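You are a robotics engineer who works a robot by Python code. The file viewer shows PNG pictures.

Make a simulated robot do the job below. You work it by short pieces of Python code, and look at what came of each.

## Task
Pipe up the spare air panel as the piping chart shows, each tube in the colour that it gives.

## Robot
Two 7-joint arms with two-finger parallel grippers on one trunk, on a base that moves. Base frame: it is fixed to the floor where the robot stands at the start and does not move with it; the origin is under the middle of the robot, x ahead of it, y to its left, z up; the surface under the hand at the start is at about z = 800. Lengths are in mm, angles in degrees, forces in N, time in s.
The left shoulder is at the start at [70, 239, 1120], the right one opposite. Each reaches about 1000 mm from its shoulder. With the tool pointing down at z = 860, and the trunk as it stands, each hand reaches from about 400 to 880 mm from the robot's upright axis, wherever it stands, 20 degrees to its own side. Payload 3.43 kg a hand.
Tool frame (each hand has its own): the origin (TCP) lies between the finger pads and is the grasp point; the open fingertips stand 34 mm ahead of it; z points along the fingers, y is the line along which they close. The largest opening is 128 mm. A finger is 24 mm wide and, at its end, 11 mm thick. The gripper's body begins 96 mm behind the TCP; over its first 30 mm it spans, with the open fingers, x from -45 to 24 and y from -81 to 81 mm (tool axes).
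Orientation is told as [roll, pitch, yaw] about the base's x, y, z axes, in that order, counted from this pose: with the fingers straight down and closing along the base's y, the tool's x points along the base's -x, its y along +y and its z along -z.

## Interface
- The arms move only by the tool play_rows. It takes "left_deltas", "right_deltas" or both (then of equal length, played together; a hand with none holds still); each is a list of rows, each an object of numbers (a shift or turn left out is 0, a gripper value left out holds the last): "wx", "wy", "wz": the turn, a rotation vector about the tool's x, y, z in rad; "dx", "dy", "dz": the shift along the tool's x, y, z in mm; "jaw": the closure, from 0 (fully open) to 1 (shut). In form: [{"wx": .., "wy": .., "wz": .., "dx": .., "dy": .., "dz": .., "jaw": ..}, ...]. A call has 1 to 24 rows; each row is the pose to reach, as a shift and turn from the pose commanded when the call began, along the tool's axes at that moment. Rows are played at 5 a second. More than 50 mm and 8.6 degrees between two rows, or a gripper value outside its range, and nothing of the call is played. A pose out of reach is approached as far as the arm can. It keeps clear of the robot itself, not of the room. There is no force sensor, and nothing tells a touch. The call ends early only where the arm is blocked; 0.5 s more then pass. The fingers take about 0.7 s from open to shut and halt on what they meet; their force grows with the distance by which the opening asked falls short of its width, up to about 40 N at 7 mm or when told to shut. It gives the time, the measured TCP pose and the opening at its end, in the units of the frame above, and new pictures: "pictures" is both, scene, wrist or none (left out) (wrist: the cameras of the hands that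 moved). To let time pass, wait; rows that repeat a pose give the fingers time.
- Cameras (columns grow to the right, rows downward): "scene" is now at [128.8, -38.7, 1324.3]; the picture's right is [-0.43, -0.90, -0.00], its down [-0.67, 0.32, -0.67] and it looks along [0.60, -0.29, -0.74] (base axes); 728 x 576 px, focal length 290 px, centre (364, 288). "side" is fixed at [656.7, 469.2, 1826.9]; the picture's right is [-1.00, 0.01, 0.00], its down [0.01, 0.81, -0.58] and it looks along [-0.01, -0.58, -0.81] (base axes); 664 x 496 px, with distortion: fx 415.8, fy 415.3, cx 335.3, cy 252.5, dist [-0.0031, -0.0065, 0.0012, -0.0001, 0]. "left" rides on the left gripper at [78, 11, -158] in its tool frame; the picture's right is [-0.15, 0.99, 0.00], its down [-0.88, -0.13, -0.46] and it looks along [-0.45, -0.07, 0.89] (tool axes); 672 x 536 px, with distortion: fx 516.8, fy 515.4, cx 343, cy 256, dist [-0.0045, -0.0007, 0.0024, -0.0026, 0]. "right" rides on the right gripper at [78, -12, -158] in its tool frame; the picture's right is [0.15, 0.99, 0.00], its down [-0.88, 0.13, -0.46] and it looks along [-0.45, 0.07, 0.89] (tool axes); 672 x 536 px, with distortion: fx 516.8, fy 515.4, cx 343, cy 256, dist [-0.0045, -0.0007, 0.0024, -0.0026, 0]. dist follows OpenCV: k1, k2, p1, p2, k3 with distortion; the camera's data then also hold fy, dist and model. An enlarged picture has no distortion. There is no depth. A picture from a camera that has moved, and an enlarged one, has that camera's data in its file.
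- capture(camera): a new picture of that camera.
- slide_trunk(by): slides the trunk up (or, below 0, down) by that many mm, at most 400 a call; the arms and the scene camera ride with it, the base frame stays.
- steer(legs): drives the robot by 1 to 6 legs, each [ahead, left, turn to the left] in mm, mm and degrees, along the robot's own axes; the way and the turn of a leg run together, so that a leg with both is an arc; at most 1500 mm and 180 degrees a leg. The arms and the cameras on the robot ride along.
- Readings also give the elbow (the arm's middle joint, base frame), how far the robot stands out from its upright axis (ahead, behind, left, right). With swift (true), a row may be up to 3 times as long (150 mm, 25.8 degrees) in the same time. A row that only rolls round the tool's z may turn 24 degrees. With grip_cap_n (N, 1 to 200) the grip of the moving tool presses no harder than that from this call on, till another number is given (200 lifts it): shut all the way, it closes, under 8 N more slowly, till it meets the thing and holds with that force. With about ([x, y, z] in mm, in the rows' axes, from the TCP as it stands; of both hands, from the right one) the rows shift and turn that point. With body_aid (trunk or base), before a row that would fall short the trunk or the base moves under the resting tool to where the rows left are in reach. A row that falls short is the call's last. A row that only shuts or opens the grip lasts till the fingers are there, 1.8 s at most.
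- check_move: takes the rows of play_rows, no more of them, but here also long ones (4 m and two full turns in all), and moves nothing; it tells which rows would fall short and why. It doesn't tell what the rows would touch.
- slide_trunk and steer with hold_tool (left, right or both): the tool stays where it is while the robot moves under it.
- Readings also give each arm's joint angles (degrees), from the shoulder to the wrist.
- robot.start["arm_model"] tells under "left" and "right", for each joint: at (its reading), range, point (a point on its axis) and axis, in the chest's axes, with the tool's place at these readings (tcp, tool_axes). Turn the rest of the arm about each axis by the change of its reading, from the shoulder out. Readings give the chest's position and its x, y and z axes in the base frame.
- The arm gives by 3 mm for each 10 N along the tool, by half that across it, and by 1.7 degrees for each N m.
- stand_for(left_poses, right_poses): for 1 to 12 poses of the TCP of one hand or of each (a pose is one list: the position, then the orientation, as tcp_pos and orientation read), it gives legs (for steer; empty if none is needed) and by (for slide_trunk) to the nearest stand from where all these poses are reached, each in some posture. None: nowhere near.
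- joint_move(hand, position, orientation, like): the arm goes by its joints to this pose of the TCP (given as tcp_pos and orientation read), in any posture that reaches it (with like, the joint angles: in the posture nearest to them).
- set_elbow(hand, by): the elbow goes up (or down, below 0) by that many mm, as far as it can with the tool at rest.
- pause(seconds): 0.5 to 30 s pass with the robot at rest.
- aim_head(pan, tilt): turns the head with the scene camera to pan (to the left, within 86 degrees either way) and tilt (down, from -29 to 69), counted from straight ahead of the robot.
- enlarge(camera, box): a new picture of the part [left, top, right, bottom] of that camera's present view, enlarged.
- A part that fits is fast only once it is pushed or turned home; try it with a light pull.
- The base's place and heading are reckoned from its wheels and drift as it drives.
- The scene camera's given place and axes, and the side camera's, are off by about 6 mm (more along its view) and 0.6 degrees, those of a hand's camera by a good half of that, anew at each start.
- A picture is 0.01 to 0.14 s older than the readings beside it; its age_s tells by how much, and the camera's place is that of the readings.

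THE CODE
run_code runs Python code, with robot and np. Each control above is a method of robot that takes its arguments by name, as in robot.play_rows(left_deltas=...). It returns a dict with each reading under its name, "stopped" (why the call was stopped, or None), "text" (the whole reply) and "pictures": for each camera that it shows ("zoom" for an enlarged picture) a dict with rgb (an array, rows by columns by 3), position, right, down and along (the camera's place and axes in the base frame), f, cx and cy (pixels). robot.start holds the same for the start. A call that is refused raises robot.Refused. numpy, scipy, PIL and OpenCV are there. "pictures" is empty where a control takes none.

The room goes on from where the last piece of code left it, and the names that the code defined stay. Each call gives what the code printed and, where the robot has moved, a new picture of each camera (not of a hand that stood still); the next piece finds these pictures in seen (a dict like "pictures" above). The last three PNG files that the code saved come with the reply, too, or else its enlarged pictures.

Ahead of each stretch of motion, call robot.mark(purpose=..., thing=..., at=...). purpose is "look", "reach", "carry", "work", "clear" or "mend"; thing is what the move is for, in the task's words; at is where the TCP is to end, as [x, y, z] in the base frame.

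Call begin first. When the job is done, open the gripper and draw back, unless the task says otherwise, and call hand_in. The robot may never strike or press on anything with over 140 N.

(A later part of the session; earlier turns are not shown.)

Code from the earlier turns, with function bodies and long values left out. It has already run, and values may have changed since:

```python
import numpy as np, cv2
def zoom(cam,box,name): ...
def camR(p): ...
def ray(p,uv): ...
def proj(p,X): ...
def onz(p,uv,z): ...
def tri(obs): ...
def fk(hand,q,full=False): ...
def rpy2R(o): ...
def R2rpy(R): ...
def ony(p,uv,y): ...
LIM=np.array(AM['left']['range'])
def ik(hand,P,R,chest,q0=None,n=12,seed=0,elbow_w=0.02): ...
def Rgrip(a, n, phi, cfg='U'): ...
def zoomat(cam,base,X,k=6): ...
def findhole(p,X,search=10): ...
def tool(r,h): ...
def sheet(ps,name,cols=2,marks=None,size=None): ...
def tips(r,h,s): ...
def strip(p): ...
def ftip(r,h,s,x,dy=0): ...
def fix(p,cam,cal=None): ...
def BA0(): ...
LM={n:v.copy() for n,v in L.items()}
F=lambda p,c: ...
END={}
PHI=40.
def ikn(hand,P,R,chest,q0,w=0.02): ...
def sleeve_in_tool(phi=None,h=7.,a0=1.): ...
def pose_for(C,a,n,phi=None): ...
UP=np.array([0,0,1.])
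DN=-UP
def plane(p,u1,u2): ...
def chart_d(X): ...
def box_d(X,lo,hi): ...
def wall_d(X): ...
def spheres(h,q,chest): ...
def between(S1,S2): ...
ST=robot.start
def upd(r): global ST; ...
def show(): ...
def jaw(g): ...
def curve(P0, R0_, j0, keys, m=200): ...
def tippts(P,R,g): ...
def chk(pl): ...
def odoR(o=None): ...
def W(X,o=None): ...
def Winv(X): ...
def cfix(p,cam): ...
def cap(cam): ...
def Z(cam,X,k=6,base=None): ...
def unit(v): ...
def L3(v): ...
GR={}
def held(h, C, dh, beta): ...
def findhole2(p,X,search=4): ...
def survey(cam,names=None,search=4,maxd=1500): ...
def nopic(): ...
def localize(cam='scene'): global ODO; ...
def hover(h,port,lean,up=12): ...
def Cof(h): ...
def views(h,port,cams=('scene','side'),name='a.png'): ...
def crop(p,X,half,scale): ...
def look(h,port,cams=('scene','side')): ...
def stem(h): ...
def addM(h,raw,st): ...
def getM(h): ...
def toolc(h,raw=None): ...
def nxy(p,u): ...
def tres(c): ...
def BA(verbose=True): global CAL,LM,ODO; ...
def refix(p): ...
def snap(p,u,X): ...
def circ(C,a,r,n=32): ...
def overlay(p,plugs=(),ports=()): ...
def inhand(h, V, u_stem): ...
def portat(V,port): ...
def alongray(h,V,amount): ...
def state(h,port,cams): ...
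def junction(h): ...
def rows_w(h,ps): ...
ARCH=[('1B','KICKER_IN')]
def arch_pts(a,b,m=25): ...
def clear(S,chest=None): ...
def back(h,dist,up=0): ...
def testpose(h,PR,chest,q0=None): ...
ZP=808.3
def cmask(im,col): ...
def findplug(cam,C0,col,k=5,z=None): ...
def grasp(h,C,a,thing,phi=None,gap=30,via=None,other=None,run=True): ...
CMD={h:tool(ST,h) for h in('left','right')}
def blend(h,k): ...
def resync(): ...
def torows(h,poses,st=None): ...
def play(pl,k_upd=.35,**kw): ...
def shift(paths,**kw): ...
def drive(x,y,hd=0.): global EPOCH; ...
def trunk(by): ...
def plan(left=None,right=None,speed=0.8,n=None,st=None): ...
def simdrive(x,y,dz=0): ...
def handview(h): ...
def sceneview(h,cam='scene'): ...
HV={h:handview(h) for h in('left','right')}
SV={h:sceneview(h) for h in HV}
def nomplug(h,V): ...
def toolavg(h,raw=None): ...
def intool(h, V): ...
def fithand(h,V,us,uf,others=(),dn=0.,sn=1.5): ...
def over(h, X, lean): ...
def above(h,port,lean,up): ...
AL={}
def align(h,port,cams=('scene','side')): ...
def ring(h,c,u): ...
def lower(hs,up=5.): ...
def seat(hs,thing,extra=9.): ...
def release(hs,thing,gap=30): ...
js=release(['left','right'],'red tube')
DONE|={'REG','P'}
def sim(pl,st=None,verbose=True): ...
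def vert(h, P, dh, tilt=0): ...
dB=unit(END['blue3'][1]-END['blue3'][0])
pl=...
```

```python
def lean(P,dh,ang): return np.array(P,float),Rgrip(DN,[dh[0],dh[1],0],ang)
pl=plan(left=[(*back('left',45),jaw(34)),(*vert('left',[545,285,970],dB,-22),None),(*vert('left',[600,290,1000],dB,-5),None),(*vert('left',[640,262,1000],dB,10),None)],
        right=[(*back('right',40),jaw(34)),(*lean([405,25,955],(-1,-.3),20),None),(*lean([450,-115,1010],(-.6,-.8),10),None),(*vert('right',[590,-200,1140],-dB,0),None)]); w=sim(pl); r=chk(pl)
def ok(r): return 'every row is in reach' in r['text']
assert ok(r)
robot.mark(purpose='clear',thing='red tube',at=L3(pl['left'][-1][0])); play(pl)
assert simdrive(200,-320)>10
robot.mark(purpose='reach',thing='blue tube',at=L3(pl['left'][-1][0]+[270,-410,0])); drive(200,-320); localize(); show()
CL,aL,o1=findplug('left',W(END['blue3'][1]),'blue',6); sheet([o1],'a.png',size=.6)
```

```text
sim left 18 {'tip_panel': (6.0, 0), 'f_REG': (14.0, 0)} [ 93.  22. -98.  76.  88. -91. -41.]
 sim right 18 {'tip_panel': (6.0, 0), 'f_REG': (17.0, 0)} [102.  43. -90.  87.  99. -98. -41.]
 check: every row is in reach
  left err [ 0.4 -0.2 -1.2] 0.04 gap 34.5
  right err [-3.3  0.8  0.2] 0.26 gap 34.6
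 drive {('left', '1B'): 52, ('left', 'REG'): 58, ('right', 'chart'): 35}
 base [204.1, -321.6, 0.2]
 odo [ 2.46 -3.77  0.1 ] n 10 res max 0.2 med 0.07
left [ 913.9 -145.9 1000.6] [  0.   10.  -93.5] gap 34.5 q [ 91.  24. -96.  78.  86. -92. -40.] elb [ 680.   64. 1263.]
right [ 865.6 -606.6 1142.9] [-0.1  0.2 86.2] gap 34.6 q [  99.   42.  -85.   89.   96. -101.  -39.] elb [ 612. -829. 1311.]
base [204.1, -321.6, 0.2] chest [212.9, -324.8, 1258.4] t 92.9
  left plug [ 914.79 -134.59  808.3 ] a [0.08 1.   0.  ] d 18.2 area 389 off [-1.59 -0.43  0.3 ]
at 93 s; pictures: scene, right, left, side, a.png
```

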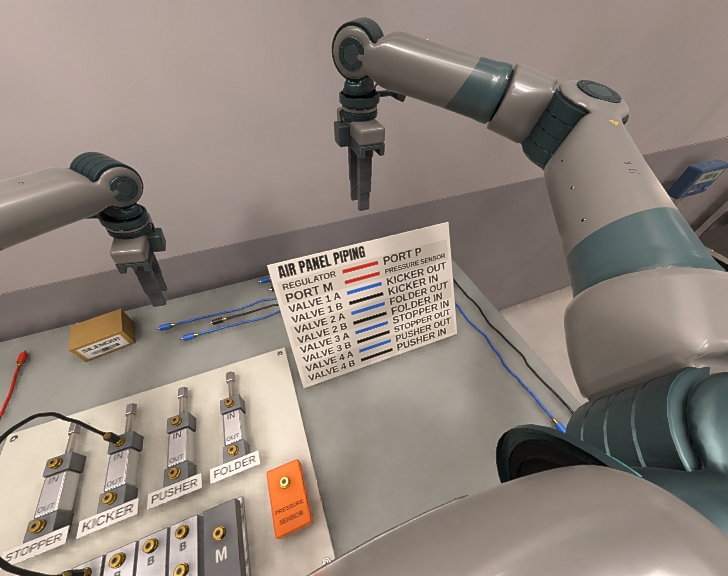

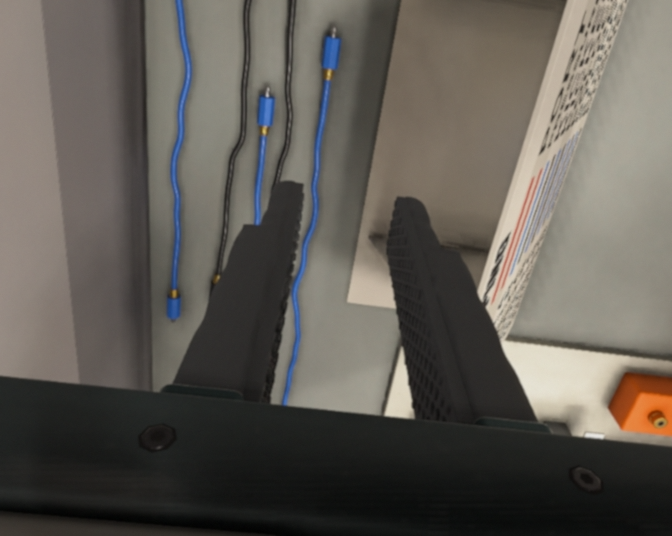

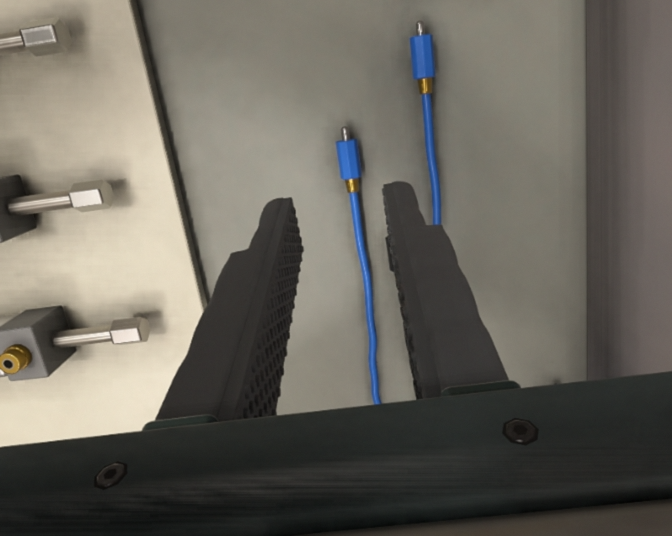

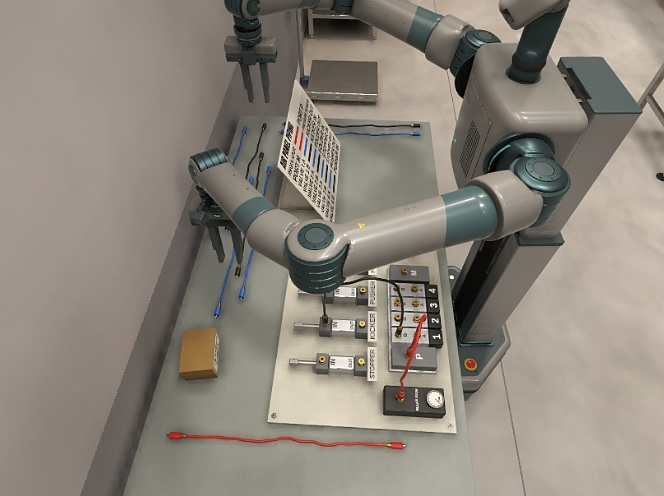

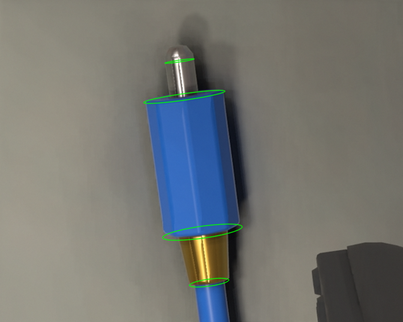

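```python
def grasp(h,C,a,thing,phi=None,gap=30,via=None,run=True,low=0.9):
    P,R=pose_for(C-UP*low,a,UP,phi); GR[h]=dict(phi=phi or PHI,C=np.array(C),a=unit(a))
    keys=(via or [])+[(P+UP*20,R,jaw(gap)),(P,R,jaw(gap))]
    pl=plan(**{h:keys},speed=.65); pl[h].append(pl[h][-1]); w=sim(pl); r=chk(pl)
    if not run: return w
    assert ok(r) and min(v[0] for k,v in w.items() if k[1] in('chart','wall','tip_wall','tip_chart','gap'))>3
    robot.mark(purpose='reach',thing=thing,at=L3(P)); play(pl,k_upd=.15)
    shift({h:[[0,0,0,1]]}); print('  gap',ST[h+'_finger_gap'])
    Pm,Rm=toolavg(h); s,ax=sleeve_in_tool(phi); d_=Rm.T@(C-Pm)-s; GR[h]['dn']=float(d_@np.cross([0,1,0],ax)); print('  in tool: along',(d_@ax).round(2),'normal',round(GR[h]['dn'],2),'side',d_[1].round(2))
    assert 11<ST[h+'_finger_gap']<16
grasp('left',CL,aL,'blue tube',phi=40,gap=32,via=[(*pose_for(CL+UP*75,aL,UP,48),jaw(32))])
pl=plan(left=[(*held('left',CL+[-2,6,24],aL,14),1),(*held('left',CL+[-18,40,72],aL,50),1)]); sim(pl); chk(pl); sheet([junction('left')],'a.png')
```

```text
sim left 11 {'tipz': (800.4, 9)} [  77.   -2. -119.   49.   67. -100.  -36.]
 check: every row is in reach
  left err [ 1.27 -0.64 -0.15] 0.06 gap 32.4
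  gap 12.4
  in tool: along 1.49 normal 1.03 side -1.19
 sim left 9 {'tipz': (805.6, 0)} [ 83.  35. -96.  81.  86. -80. -47.]
 check: every row is in reach
at 96 s; pictures: scene, left, side, a.png
```

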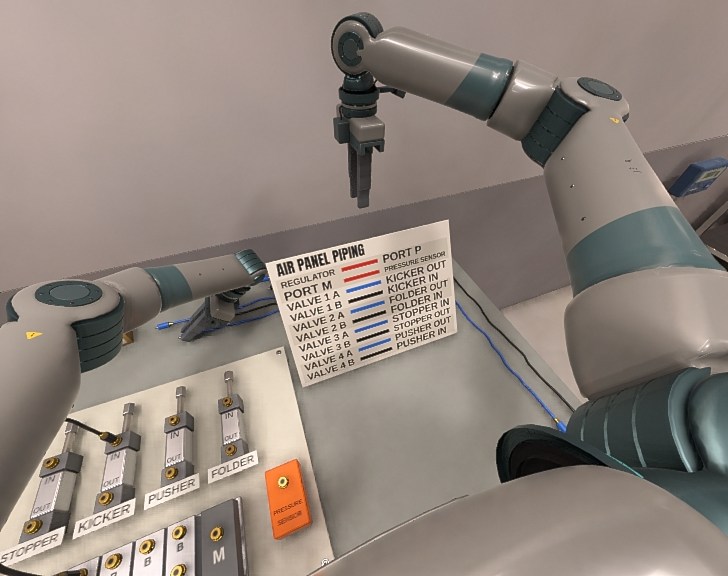

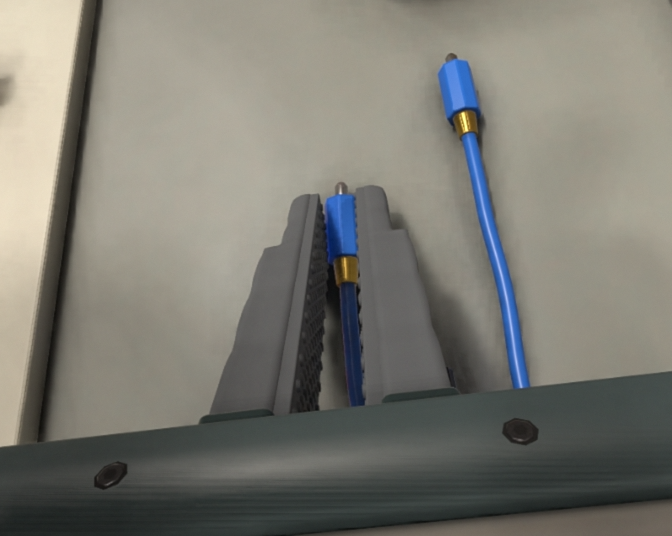

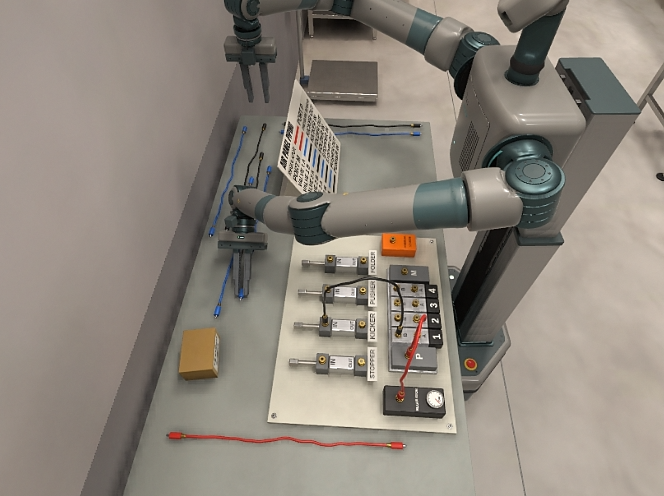

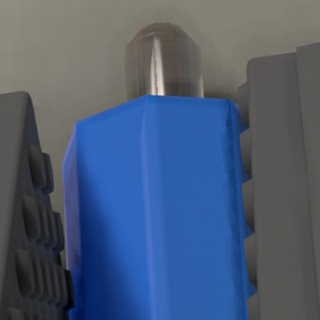

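```python
robot.mark(purpose='carry',thing='blue tube',at=L3(pl['left'][-1][0]+[-24,290,0])); play(pl)
assert simdrive(180,-30)>10
drive(180,-30); localize(); show(); nopic()
```

```text
left err [ 2.36  0.01 -1.77] 0.23 gap 13.2
 drive {('left', 'box'): 31, ('right', 'chart'): 48}
 base [182.1, -27.8, 0.1]
 odo [ 2.91 -0.92  0.08] n 16 res max 0.21 med 0.04
left [876.5 208.4 908.1] [  0.1   0.1 -94.2] gap 13.2 q [ 84.  34. -96.  81.  86. -80. -47.] elb [ 620.  428. 1206.]
right [ 843.6 -311.7 1142.1] [ 0.   0.2 86.3] gap 34.6 q [  99.   42.  -84.   88.   96. -102.  -39.] elb [ 590. -530. 1309.]
base [182.1, -27.8, 0.1] chest [190.6, -28.7, 1248.7] t 101.0
at 101 s; pictures: scene, right, left, side, n.png
```

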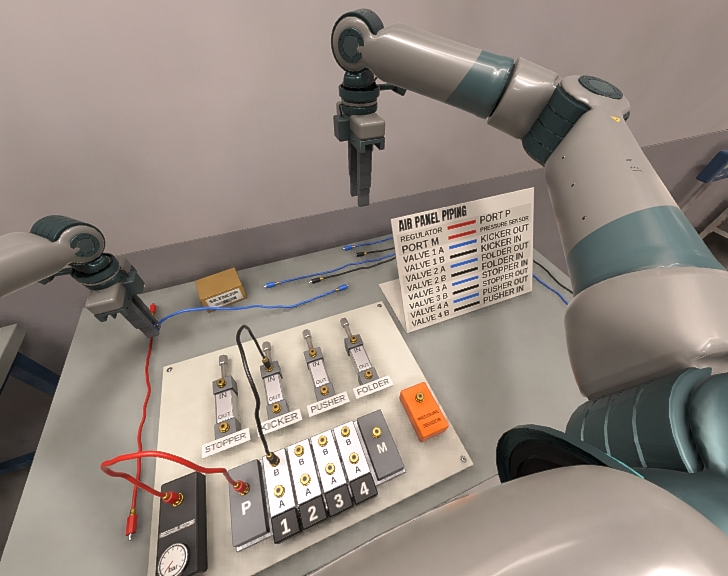

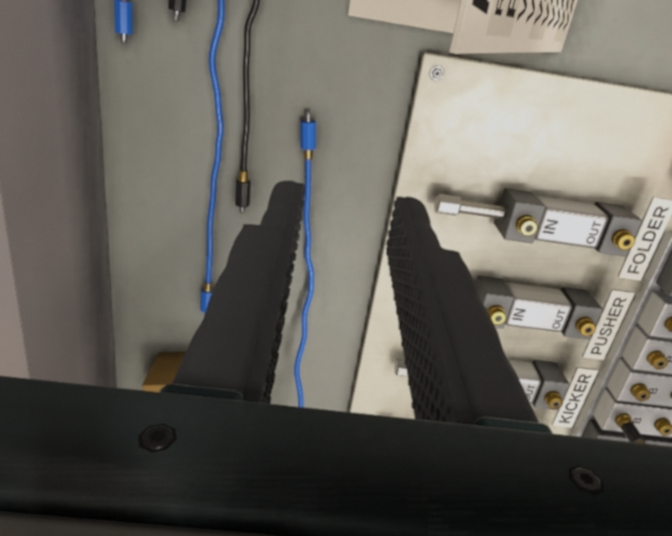

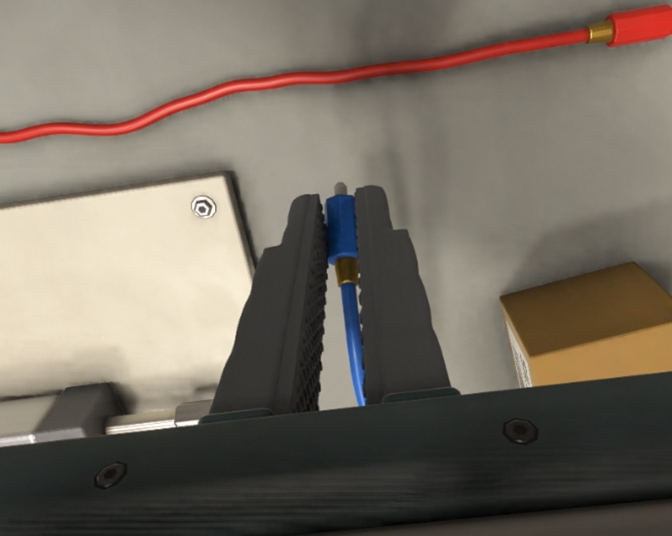

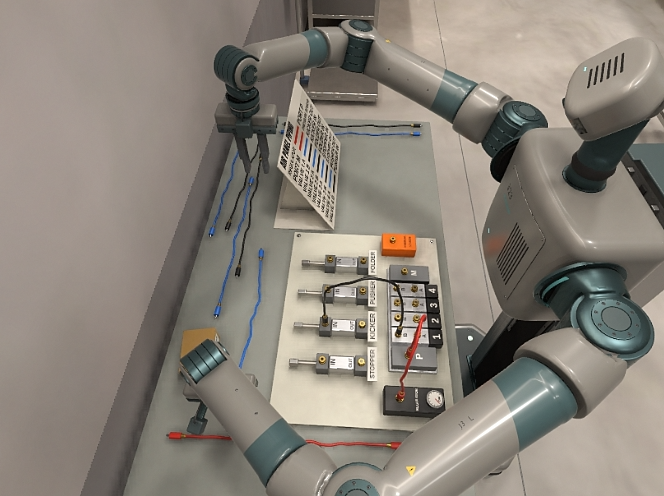

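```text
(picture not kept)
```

```python
def locate(h,C0,col,cams=('scene','side')):
    C,a,o=findplug(h,C0,col,6); Cs=[C];As=[a]; os_=[crop(o,C,150,1)]
    for c in cams:
        try:
            C2,a2,o2=findplug(c,C,col,6)
            if np.linalg.norm(C2-C)<4 and a2@a>.98: Cs.append(C2); As.append(a2)
            os_.append(crop(o2,C2,75,2))
        except Exception as e: print('  ',c,'no',e)
    return np.mean(Cs,0),unit(np.mean(As,0)+a),os_
CR,aR,os_=locate('right',onz(cfix(seen['right'],'right'),(308,135),ZP),'blue'); sheet(os_,'a.png',3)
assert aR[1]<-.95
grasp('right',CR,aR,'blue tube',phi=40,gap=30,via=[(*pose_for(CR+UP*170+[0,10,0],aR,UP,62),jaw(30)),(*pose_for(CR+UP*65,aR,UP,44),jaw(30))])
sheet([junction('right')],'b.png')
```

```text
right plug [ 873.16 -268.86  808.3 ] a [ 0.05 -1.    0.  ] d 18.2 area 398 off [-0.08  0.71  0.  ]
  scene plug [ 873.25 -268.87  808.3 ] a [ 0.06 -1.    0.  ] d 18.9 area 358 off [ 0.08 -0.01  0.  ]
  side plug [ 874.07 -270.54  808.3 ] a [ 0.04 -1.    0.  ] d 19.4 area 326 off [ 0.91 -1.68  0.  ]
 sim right 14 {'tipz': (800.4, 12), 'panel': (25.0, 12)} [  80.    7. -120.   62.   68. -100.  -31.]
 check: every row is in reach
  right err [-2.34  3.52  1.25] 0.18 gap 30.4
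  gap 13.6
  in tool: along 2.96 normal -0.89 side -0.5
at 105 s; pictures: scene, right, side, a.png, b.png
```

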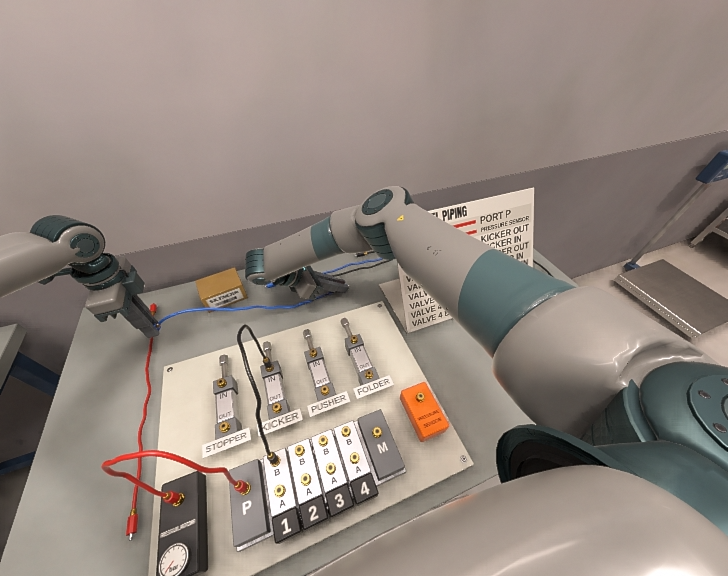

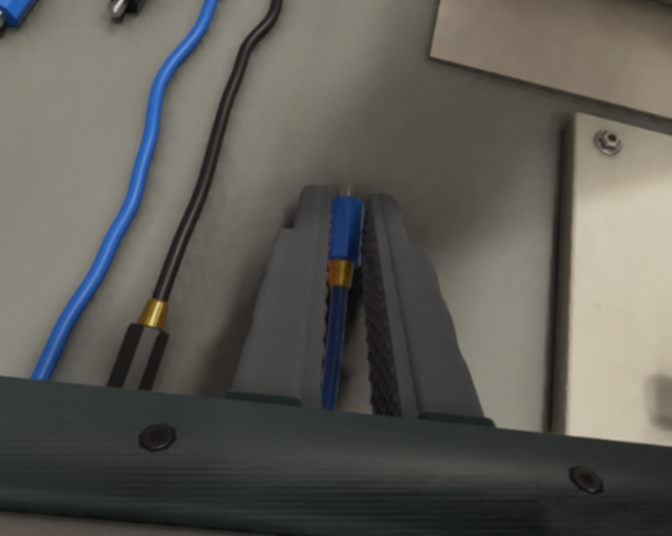

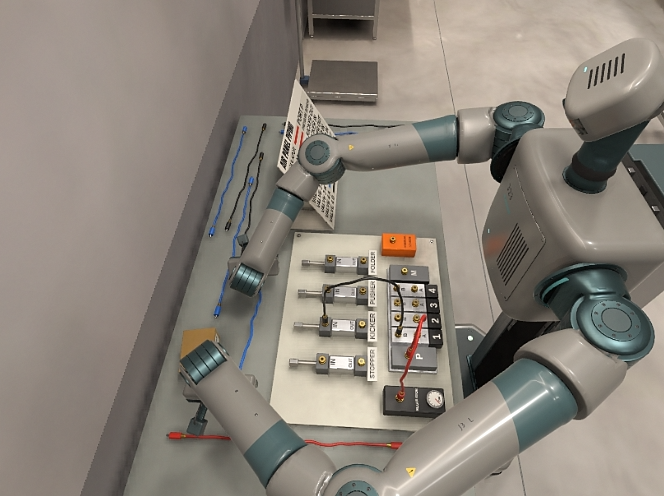

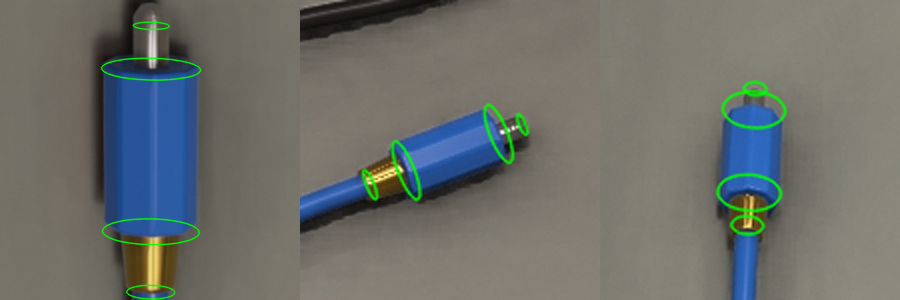

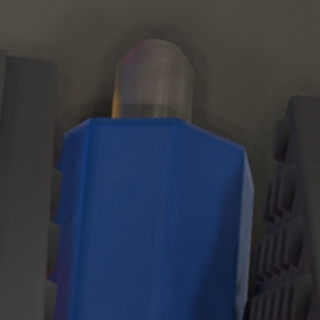

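```python
def carry(pl,stand,thing,minc=10):
    w=sim(pl); r=chk(pl); assert ok(r) and min(v[0] for k,v in w.items() if k[1] in('chart','wall','tip_wall','tip_chart','gap','chest'))>5
    robot.mark(purpose='carry',thing=thing,at=L3(pl['left'][-1][0])); play(pl)
    assert simdrive(*stand)>minc
    drive(*stand); localize()
def inhandviews():
    global HV,SV
    HV={h:handview(h) for h in('left','right')}; SV={h:sceneview(h) for h in HV}
    sheet([HV['left'],HV['right'],overlay(SV['left'],[nomplug('left',HV['left'])]),overlay(SV['right'],[nomplug('right',HV['right'])])],'a.png',2)
pl=plan(left=[(*held('left',[875,180,930],aL,58),1),(*held('left',[872,55,1050],aL,90),1)],right=[(*held('right',CR+[0,10,55],aR,12),1),(*held('right',[770,-195,1050],(-.15,-1),90),1)])
carry(pl,(-60,50),'blue tube'); inhandviews()
```

```text
sim left 16 {} [ 82.  36. -75.  81. 113. -73. -53.]
 sim right 16 {'tipz': (813.4, 0), 'panel': (28.0, 0)} [ 81.  58. -79. 110. 109. -61. -35.]
 check: every row is in reach
  left err [0.08 3.62 0.67] 0.15 gap 13.4
  right err [0.37 1.18 0.27] 0.18 gap 13.5
 drive {}
 base [-62.4, 51.7, 0.2]
 odo [-1.57  1.55  0.13] n 16 res max 0.16 med 0.05
at 113 s; pictures: scene, right, left, side, a.png
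```

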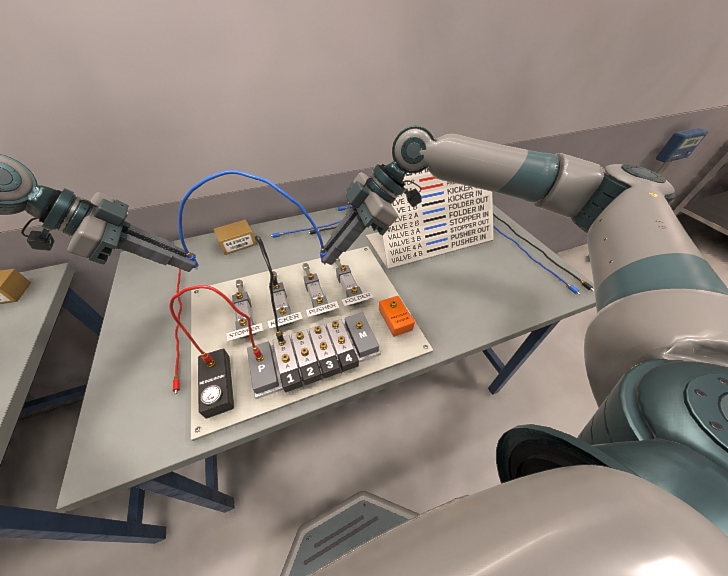

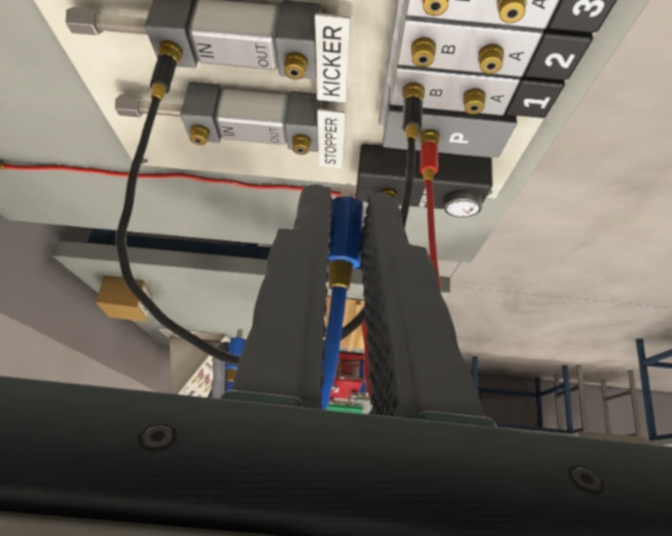

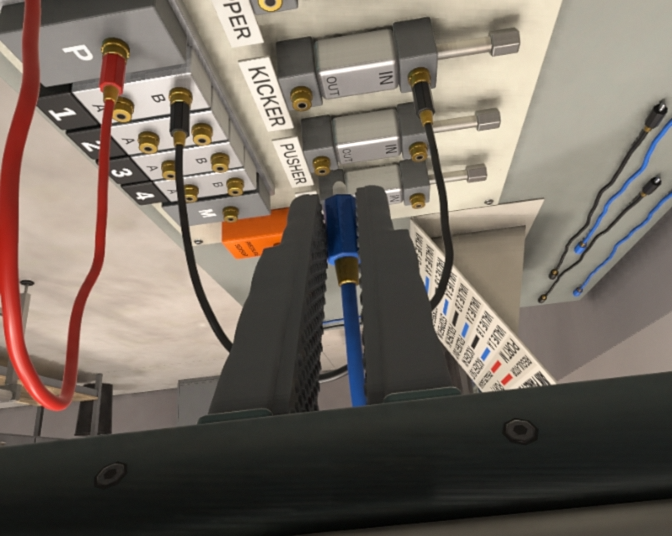

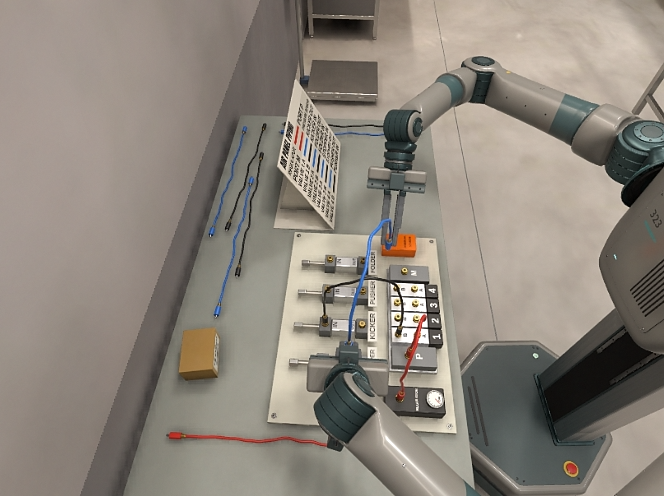

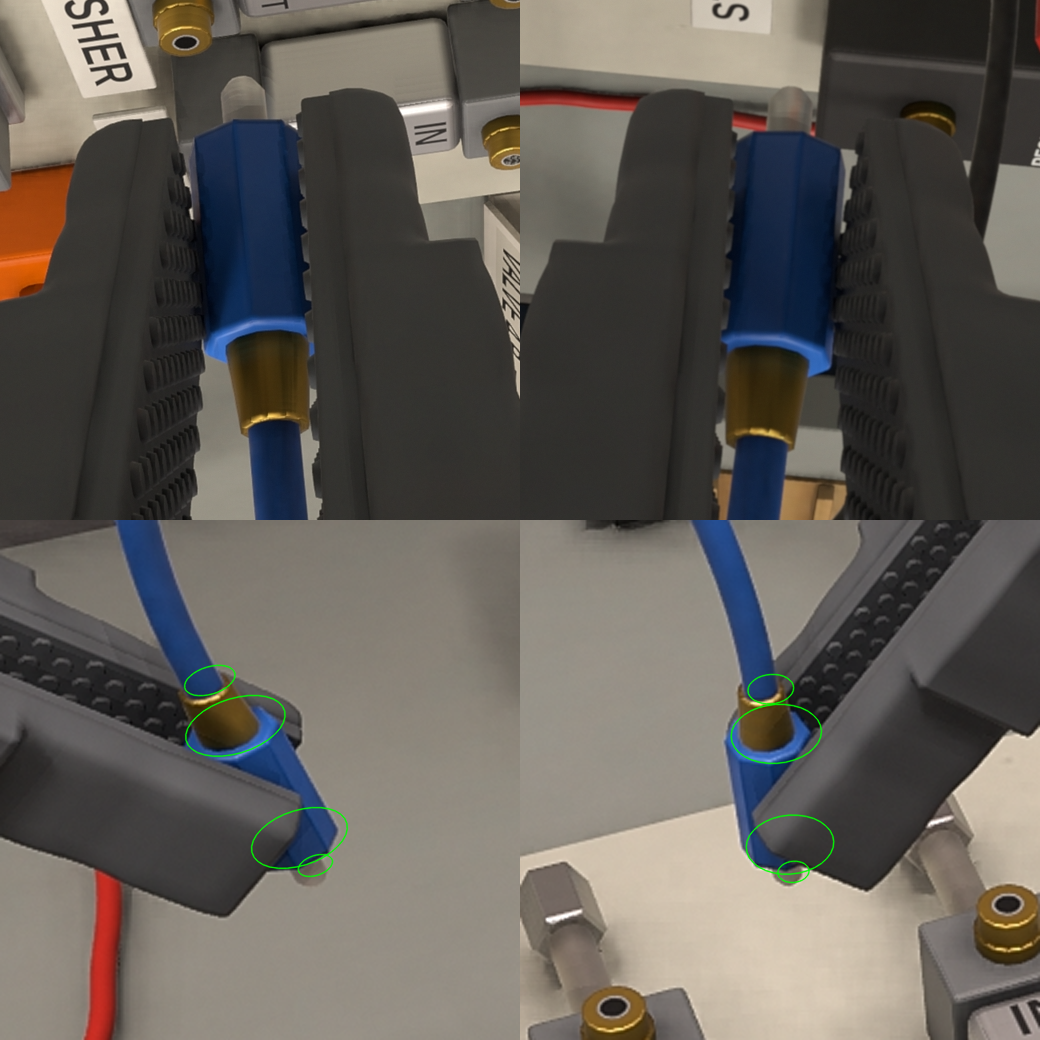

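```python
fithand('left',HV['left'],(242.5,94.5),(275.5,427),[(SV['left'],(308,351),(205,171))],dn=.7,sn=1.2)
fithand('right',HV['right'],(270,107),(241,444),[(SV['right'],(268,352),(243,174))],dn=-.7,sn=1.2)
lnL=(0.3,1); lnR=(-1,-0.25)
pl=plan(left=[(*over('left',[610,70,960],lnL),1),(*over('left',W(LM['KICKER_OUT'])+[4,12,42],lnL),1),(*above('left','KICKER_OUT',lnL,12),1)],
        right=[(*over('right',[455,-70,965],(-.7,-.7)),1),(*over('right',W(LM['1A'])+[-8,-12,42],lnR),1),(*above('right','1A',lnR,12),1)]); w=sim(pl); r=chk(pl); nopic()
```

```text
left along,side,normal [1.42 0.   1.75] yaw,pitch [0.52 1.27] pose off [ 0.06 -0.58 -0.09] res 1.5
right along,side,normal [ 0.52 -0.32 -0.49] yaw,pitch [-0.97  1.51] pose off [-0.3   0.52 -0.47] res 1.1
 sim left 13 {'tip_panel': (18.0, 12), '1B': (30.0, 12), 'REG': (30.0, 12)} [ 69.  20. -78.  73. 106. -68. -64.]
 sim right 13 {'ikerr': (-15.0, 8), 'lim': (1.0, 6), 'tip_panel': (16.0, 12)} [  54.   26.  -87.  137.   16. -102.   83.]
 check: right hand would fall short: row 8, 9, 10, 11 (row 8: joint 4 at its end (1 is at the shoulder); short by 12.0 mm and 3.0 degrees; another posture of the arm reaches the last pose; with body_aid the robot looks for a place from which the rows are in reach)
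at 113 s; pictures: scene, side, n.png
```

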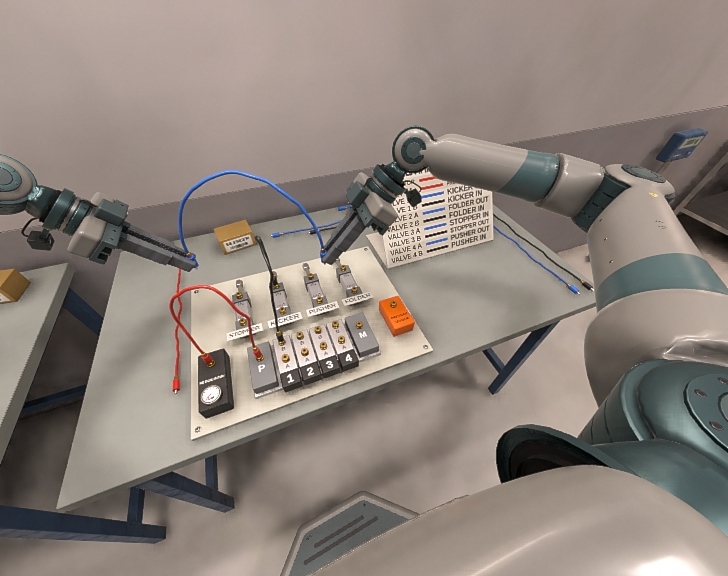

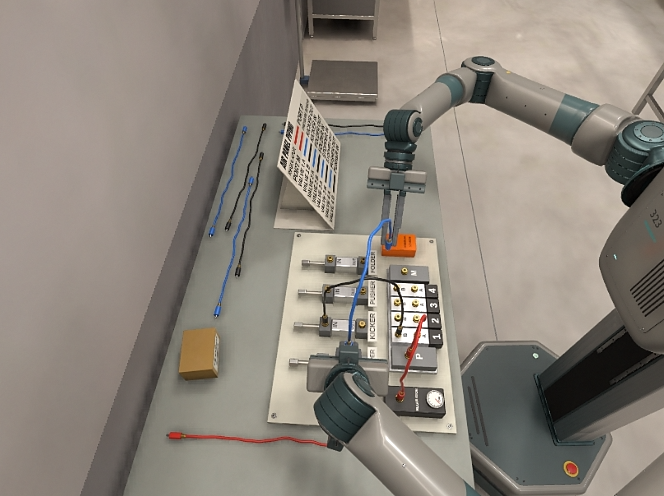

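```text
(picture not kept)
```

```python
lnL=(0.3,1); lnR=(-.5,-.87)
pl=plan(left=[(*over('left',[610,70,960],lnL),1),(*over('left',W(LM['KICKER_OUT'])+[4,12,42],lnL),1),(*above('left','KICKER_OUT',lnL,12),1)],
        right=[(*over('right',[470,-60,965],(-.35,-.9)),1),(*over('right',W(LM['1A'])+[-4,-12,42],lnR),1),(*above('right','1A',lnR,12),1)])
def go(pl,purpose,thing,settle=0,minc=5,h0=None):
    for h in pl: pl[h]=pl[h]+[pl[h][-1]]*settle
    w=sim(pl); r=chk(pl); assert ok(r) and min(v[0] for k,v in w.items() if k[1] in('chart','wall','tip_wall','tip_chart','gap','chest'))>minc
    robot.mark(purpose=purpose,thing=thing,at=L3(pl[h0 or next(iter(pl))][-1][0])); play(pl)
go(pl,'carry','blue tube to valve 1 A and KICKER OUT',1)
sheet(align('left','KICKER_OUT')+align('right','1A'),'a.png',3)
```

```text
sim left 9 {'tip_panel': (18.0, 7), '1B': (30.0, 7), 'REG': (30.0, 7)} [ 69.  20. -78.  73. 106. -67. -64.]
 sim right 9 {'tip_panel': (16.0, 7), 'f_1B': (26.0, 7)} [ 56.  44. -79. 131.  46. -57.  28.]
 check: every row is in reach
  left err [-2.46 -0.33  1.94] 0.17 gap 13.4
  right err [-3.12 -1.95  0.72] 0.38 gap 13.5
left port-stem [  2.65  -0.2  -13.41] tilt [0.1  0.01] seen-vs-reading [-0.26  0.35 -0.37] port-cmd [  0.82   0.14 -12.68]
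    scene ring at [164.  90.]
    side ring at [233. 111.]
right port-stem [  4.14   1.53 -12.5 ] tilt [-0.3   0.15] seen-vs-reading [-0.49 -0.   -0.36] port-cmd [  1.16   0.64 -12.25]
    scene ring at [181. 109.]
    side ring at [265. 105.]
at 115 s; pictures: scene, right, left, side, a.png
```

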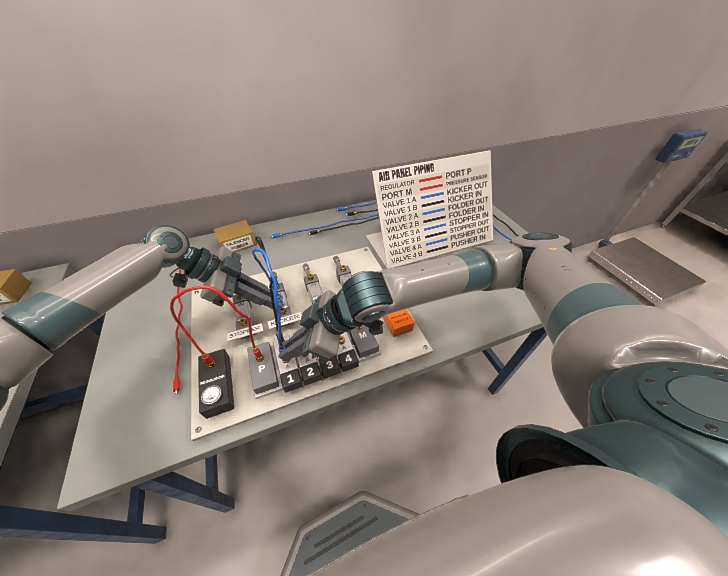

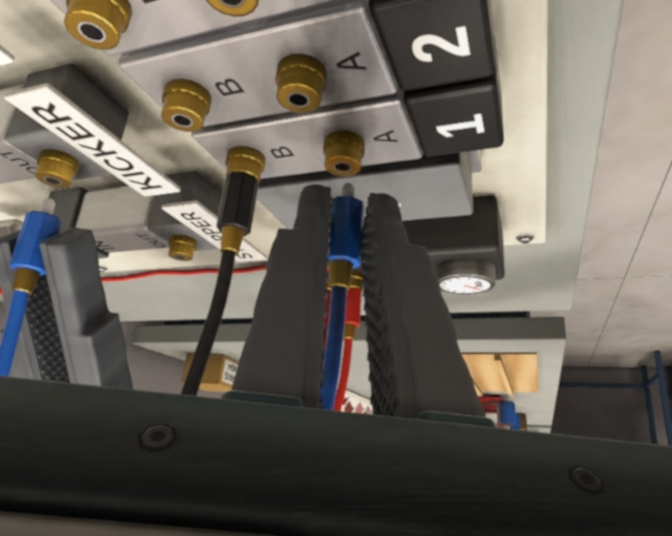

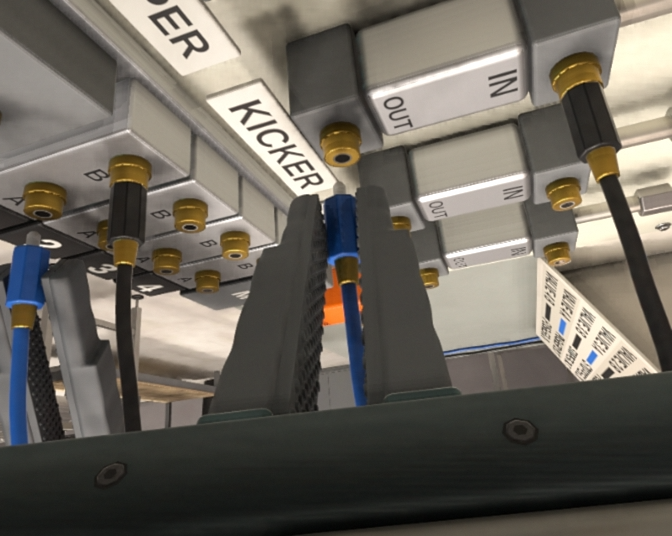

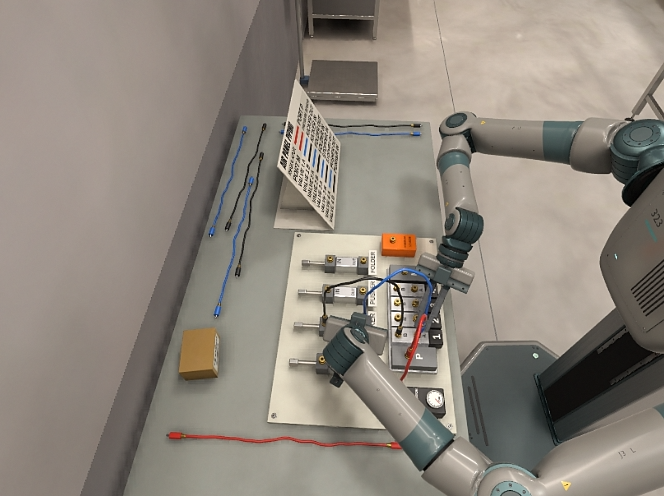

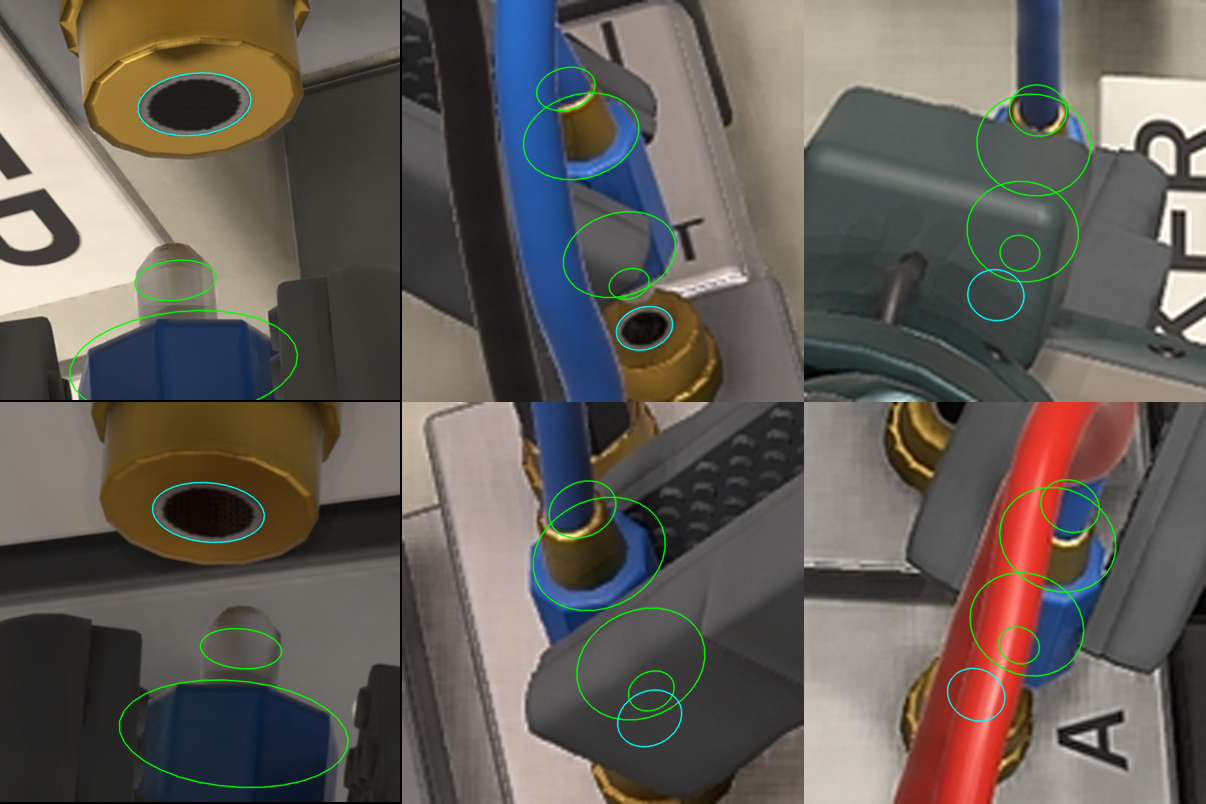

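```python
ring('left','scene',(166,92)); ring('right','scene',(167,113)); ring('right','side',(265,120))
lower(['left','right'])
sheet(align('left','KICKER_OUT',('scene',))+align('right','1A',('scene',)),'a.png',4)
```

```text
left along ray 0.31 res [ 0.04 -0.17] port-stem [  2.75   0.05 -13.26]
right along ray 2.0 res [ 0.08 -0.02] port-stem [  3.39  -0.04 -11.53]
right along ray -0.09 res [-0.7  -0.26] port-stem [  3.43   0.03 -11.57]
 lower left [ 1.82  0.18 -7.92]
 lower right [ 2.04 -0.19 -6.59]
left port-stem [ 1.15 -0.09 -4.79] tilt [0.2 0. ] seen-vs-reading [-1.11  0.48 -0.11] port-cmd [-0.93  0.13 -4.66]
    scene ring at [176. 124.]
  port not seen by right
right port-stem [-0.35  1.19 -4.34] tilt [-0.25  0.04] seen-vs-reading [0. 0. 0.] port-cmd [-1.38 -0.22 -5.02]
    scene ring at [182. 116.]
at 116 s; pictures: scene, right, left, side, a.png
```

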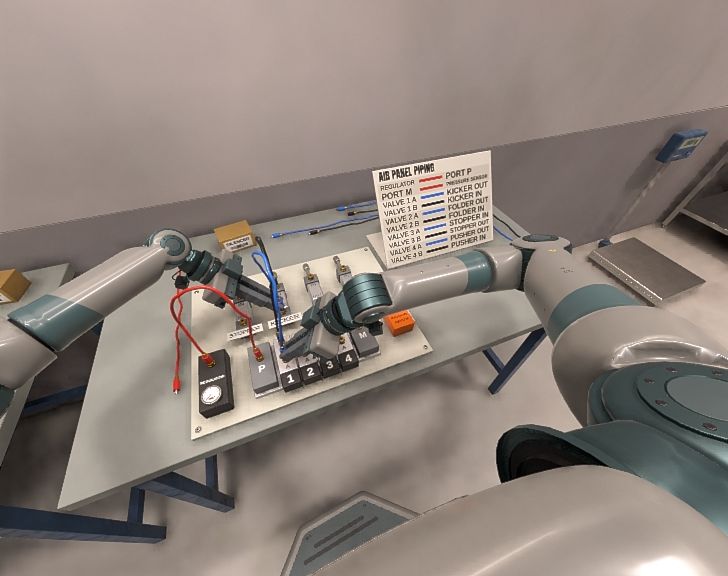

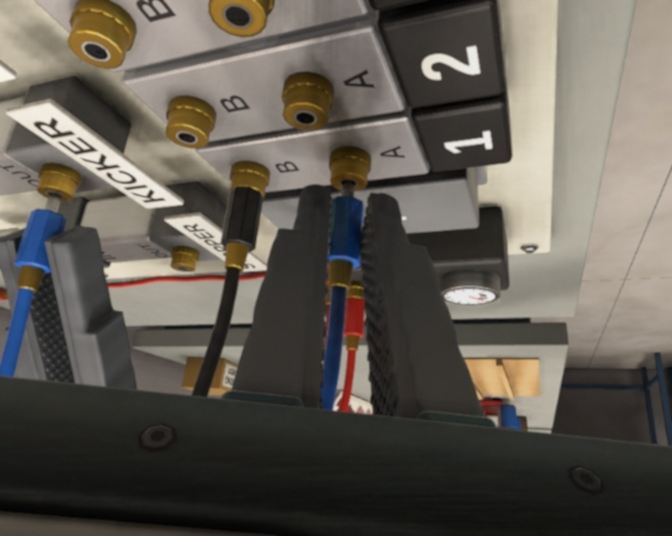

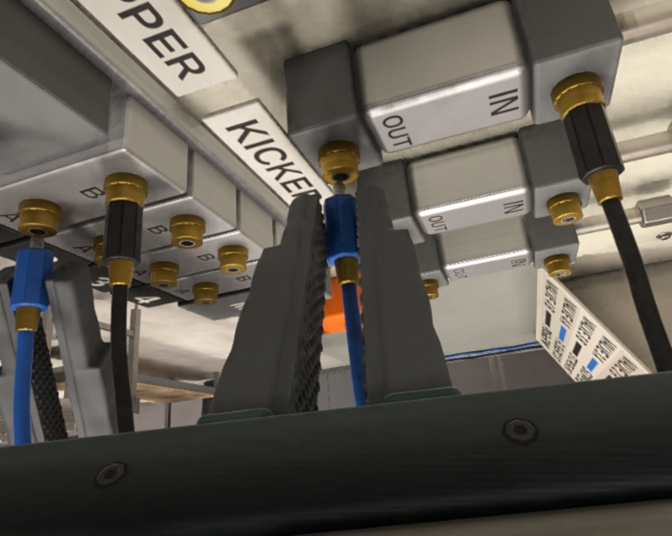

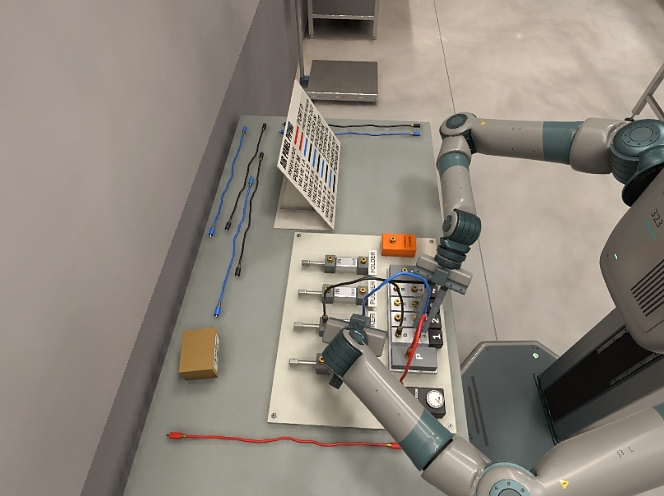

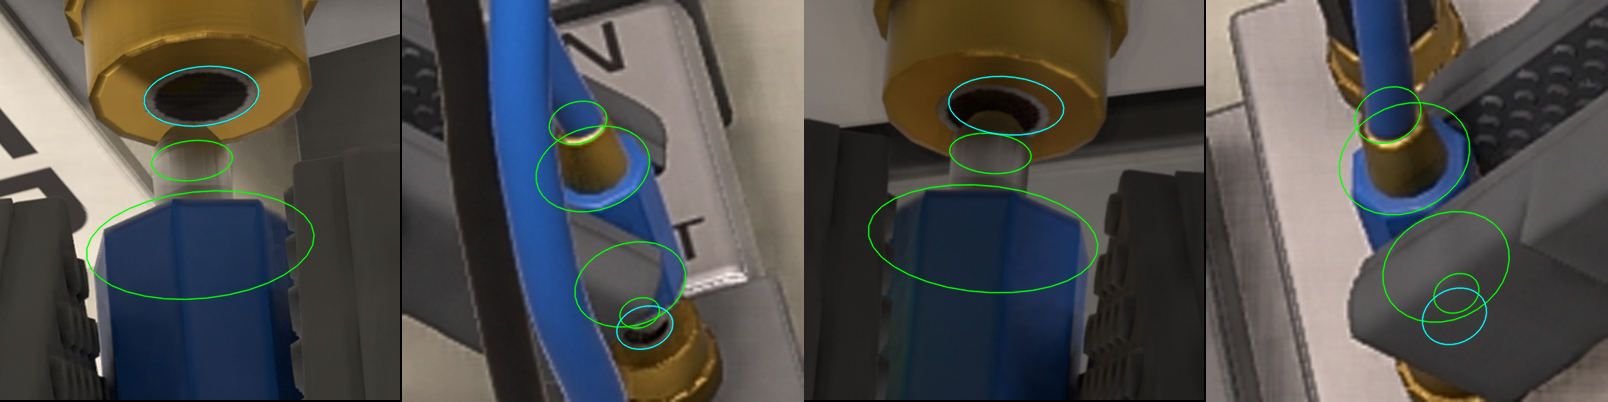

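```python
AL['right']['S']=AL['right']['X']-np.array([0.7,0.5,-4.3])
sheet(seat(['left','right'],'blue tube into valve 1 A and KICKER OUT'),'a.png',2)
```

```text
seat left [ 0.31 -0.   -0.  ] -11.4
 seat right [-0.13  0.21 -0.  ] -11.3
left measured-cmd [-1.63  0.51  0.71] 13.4
right measured-cmd [-0.94 -0.99  0.54] 13.5
at 118 s; pictures: scene, right, left, side, a.png
```

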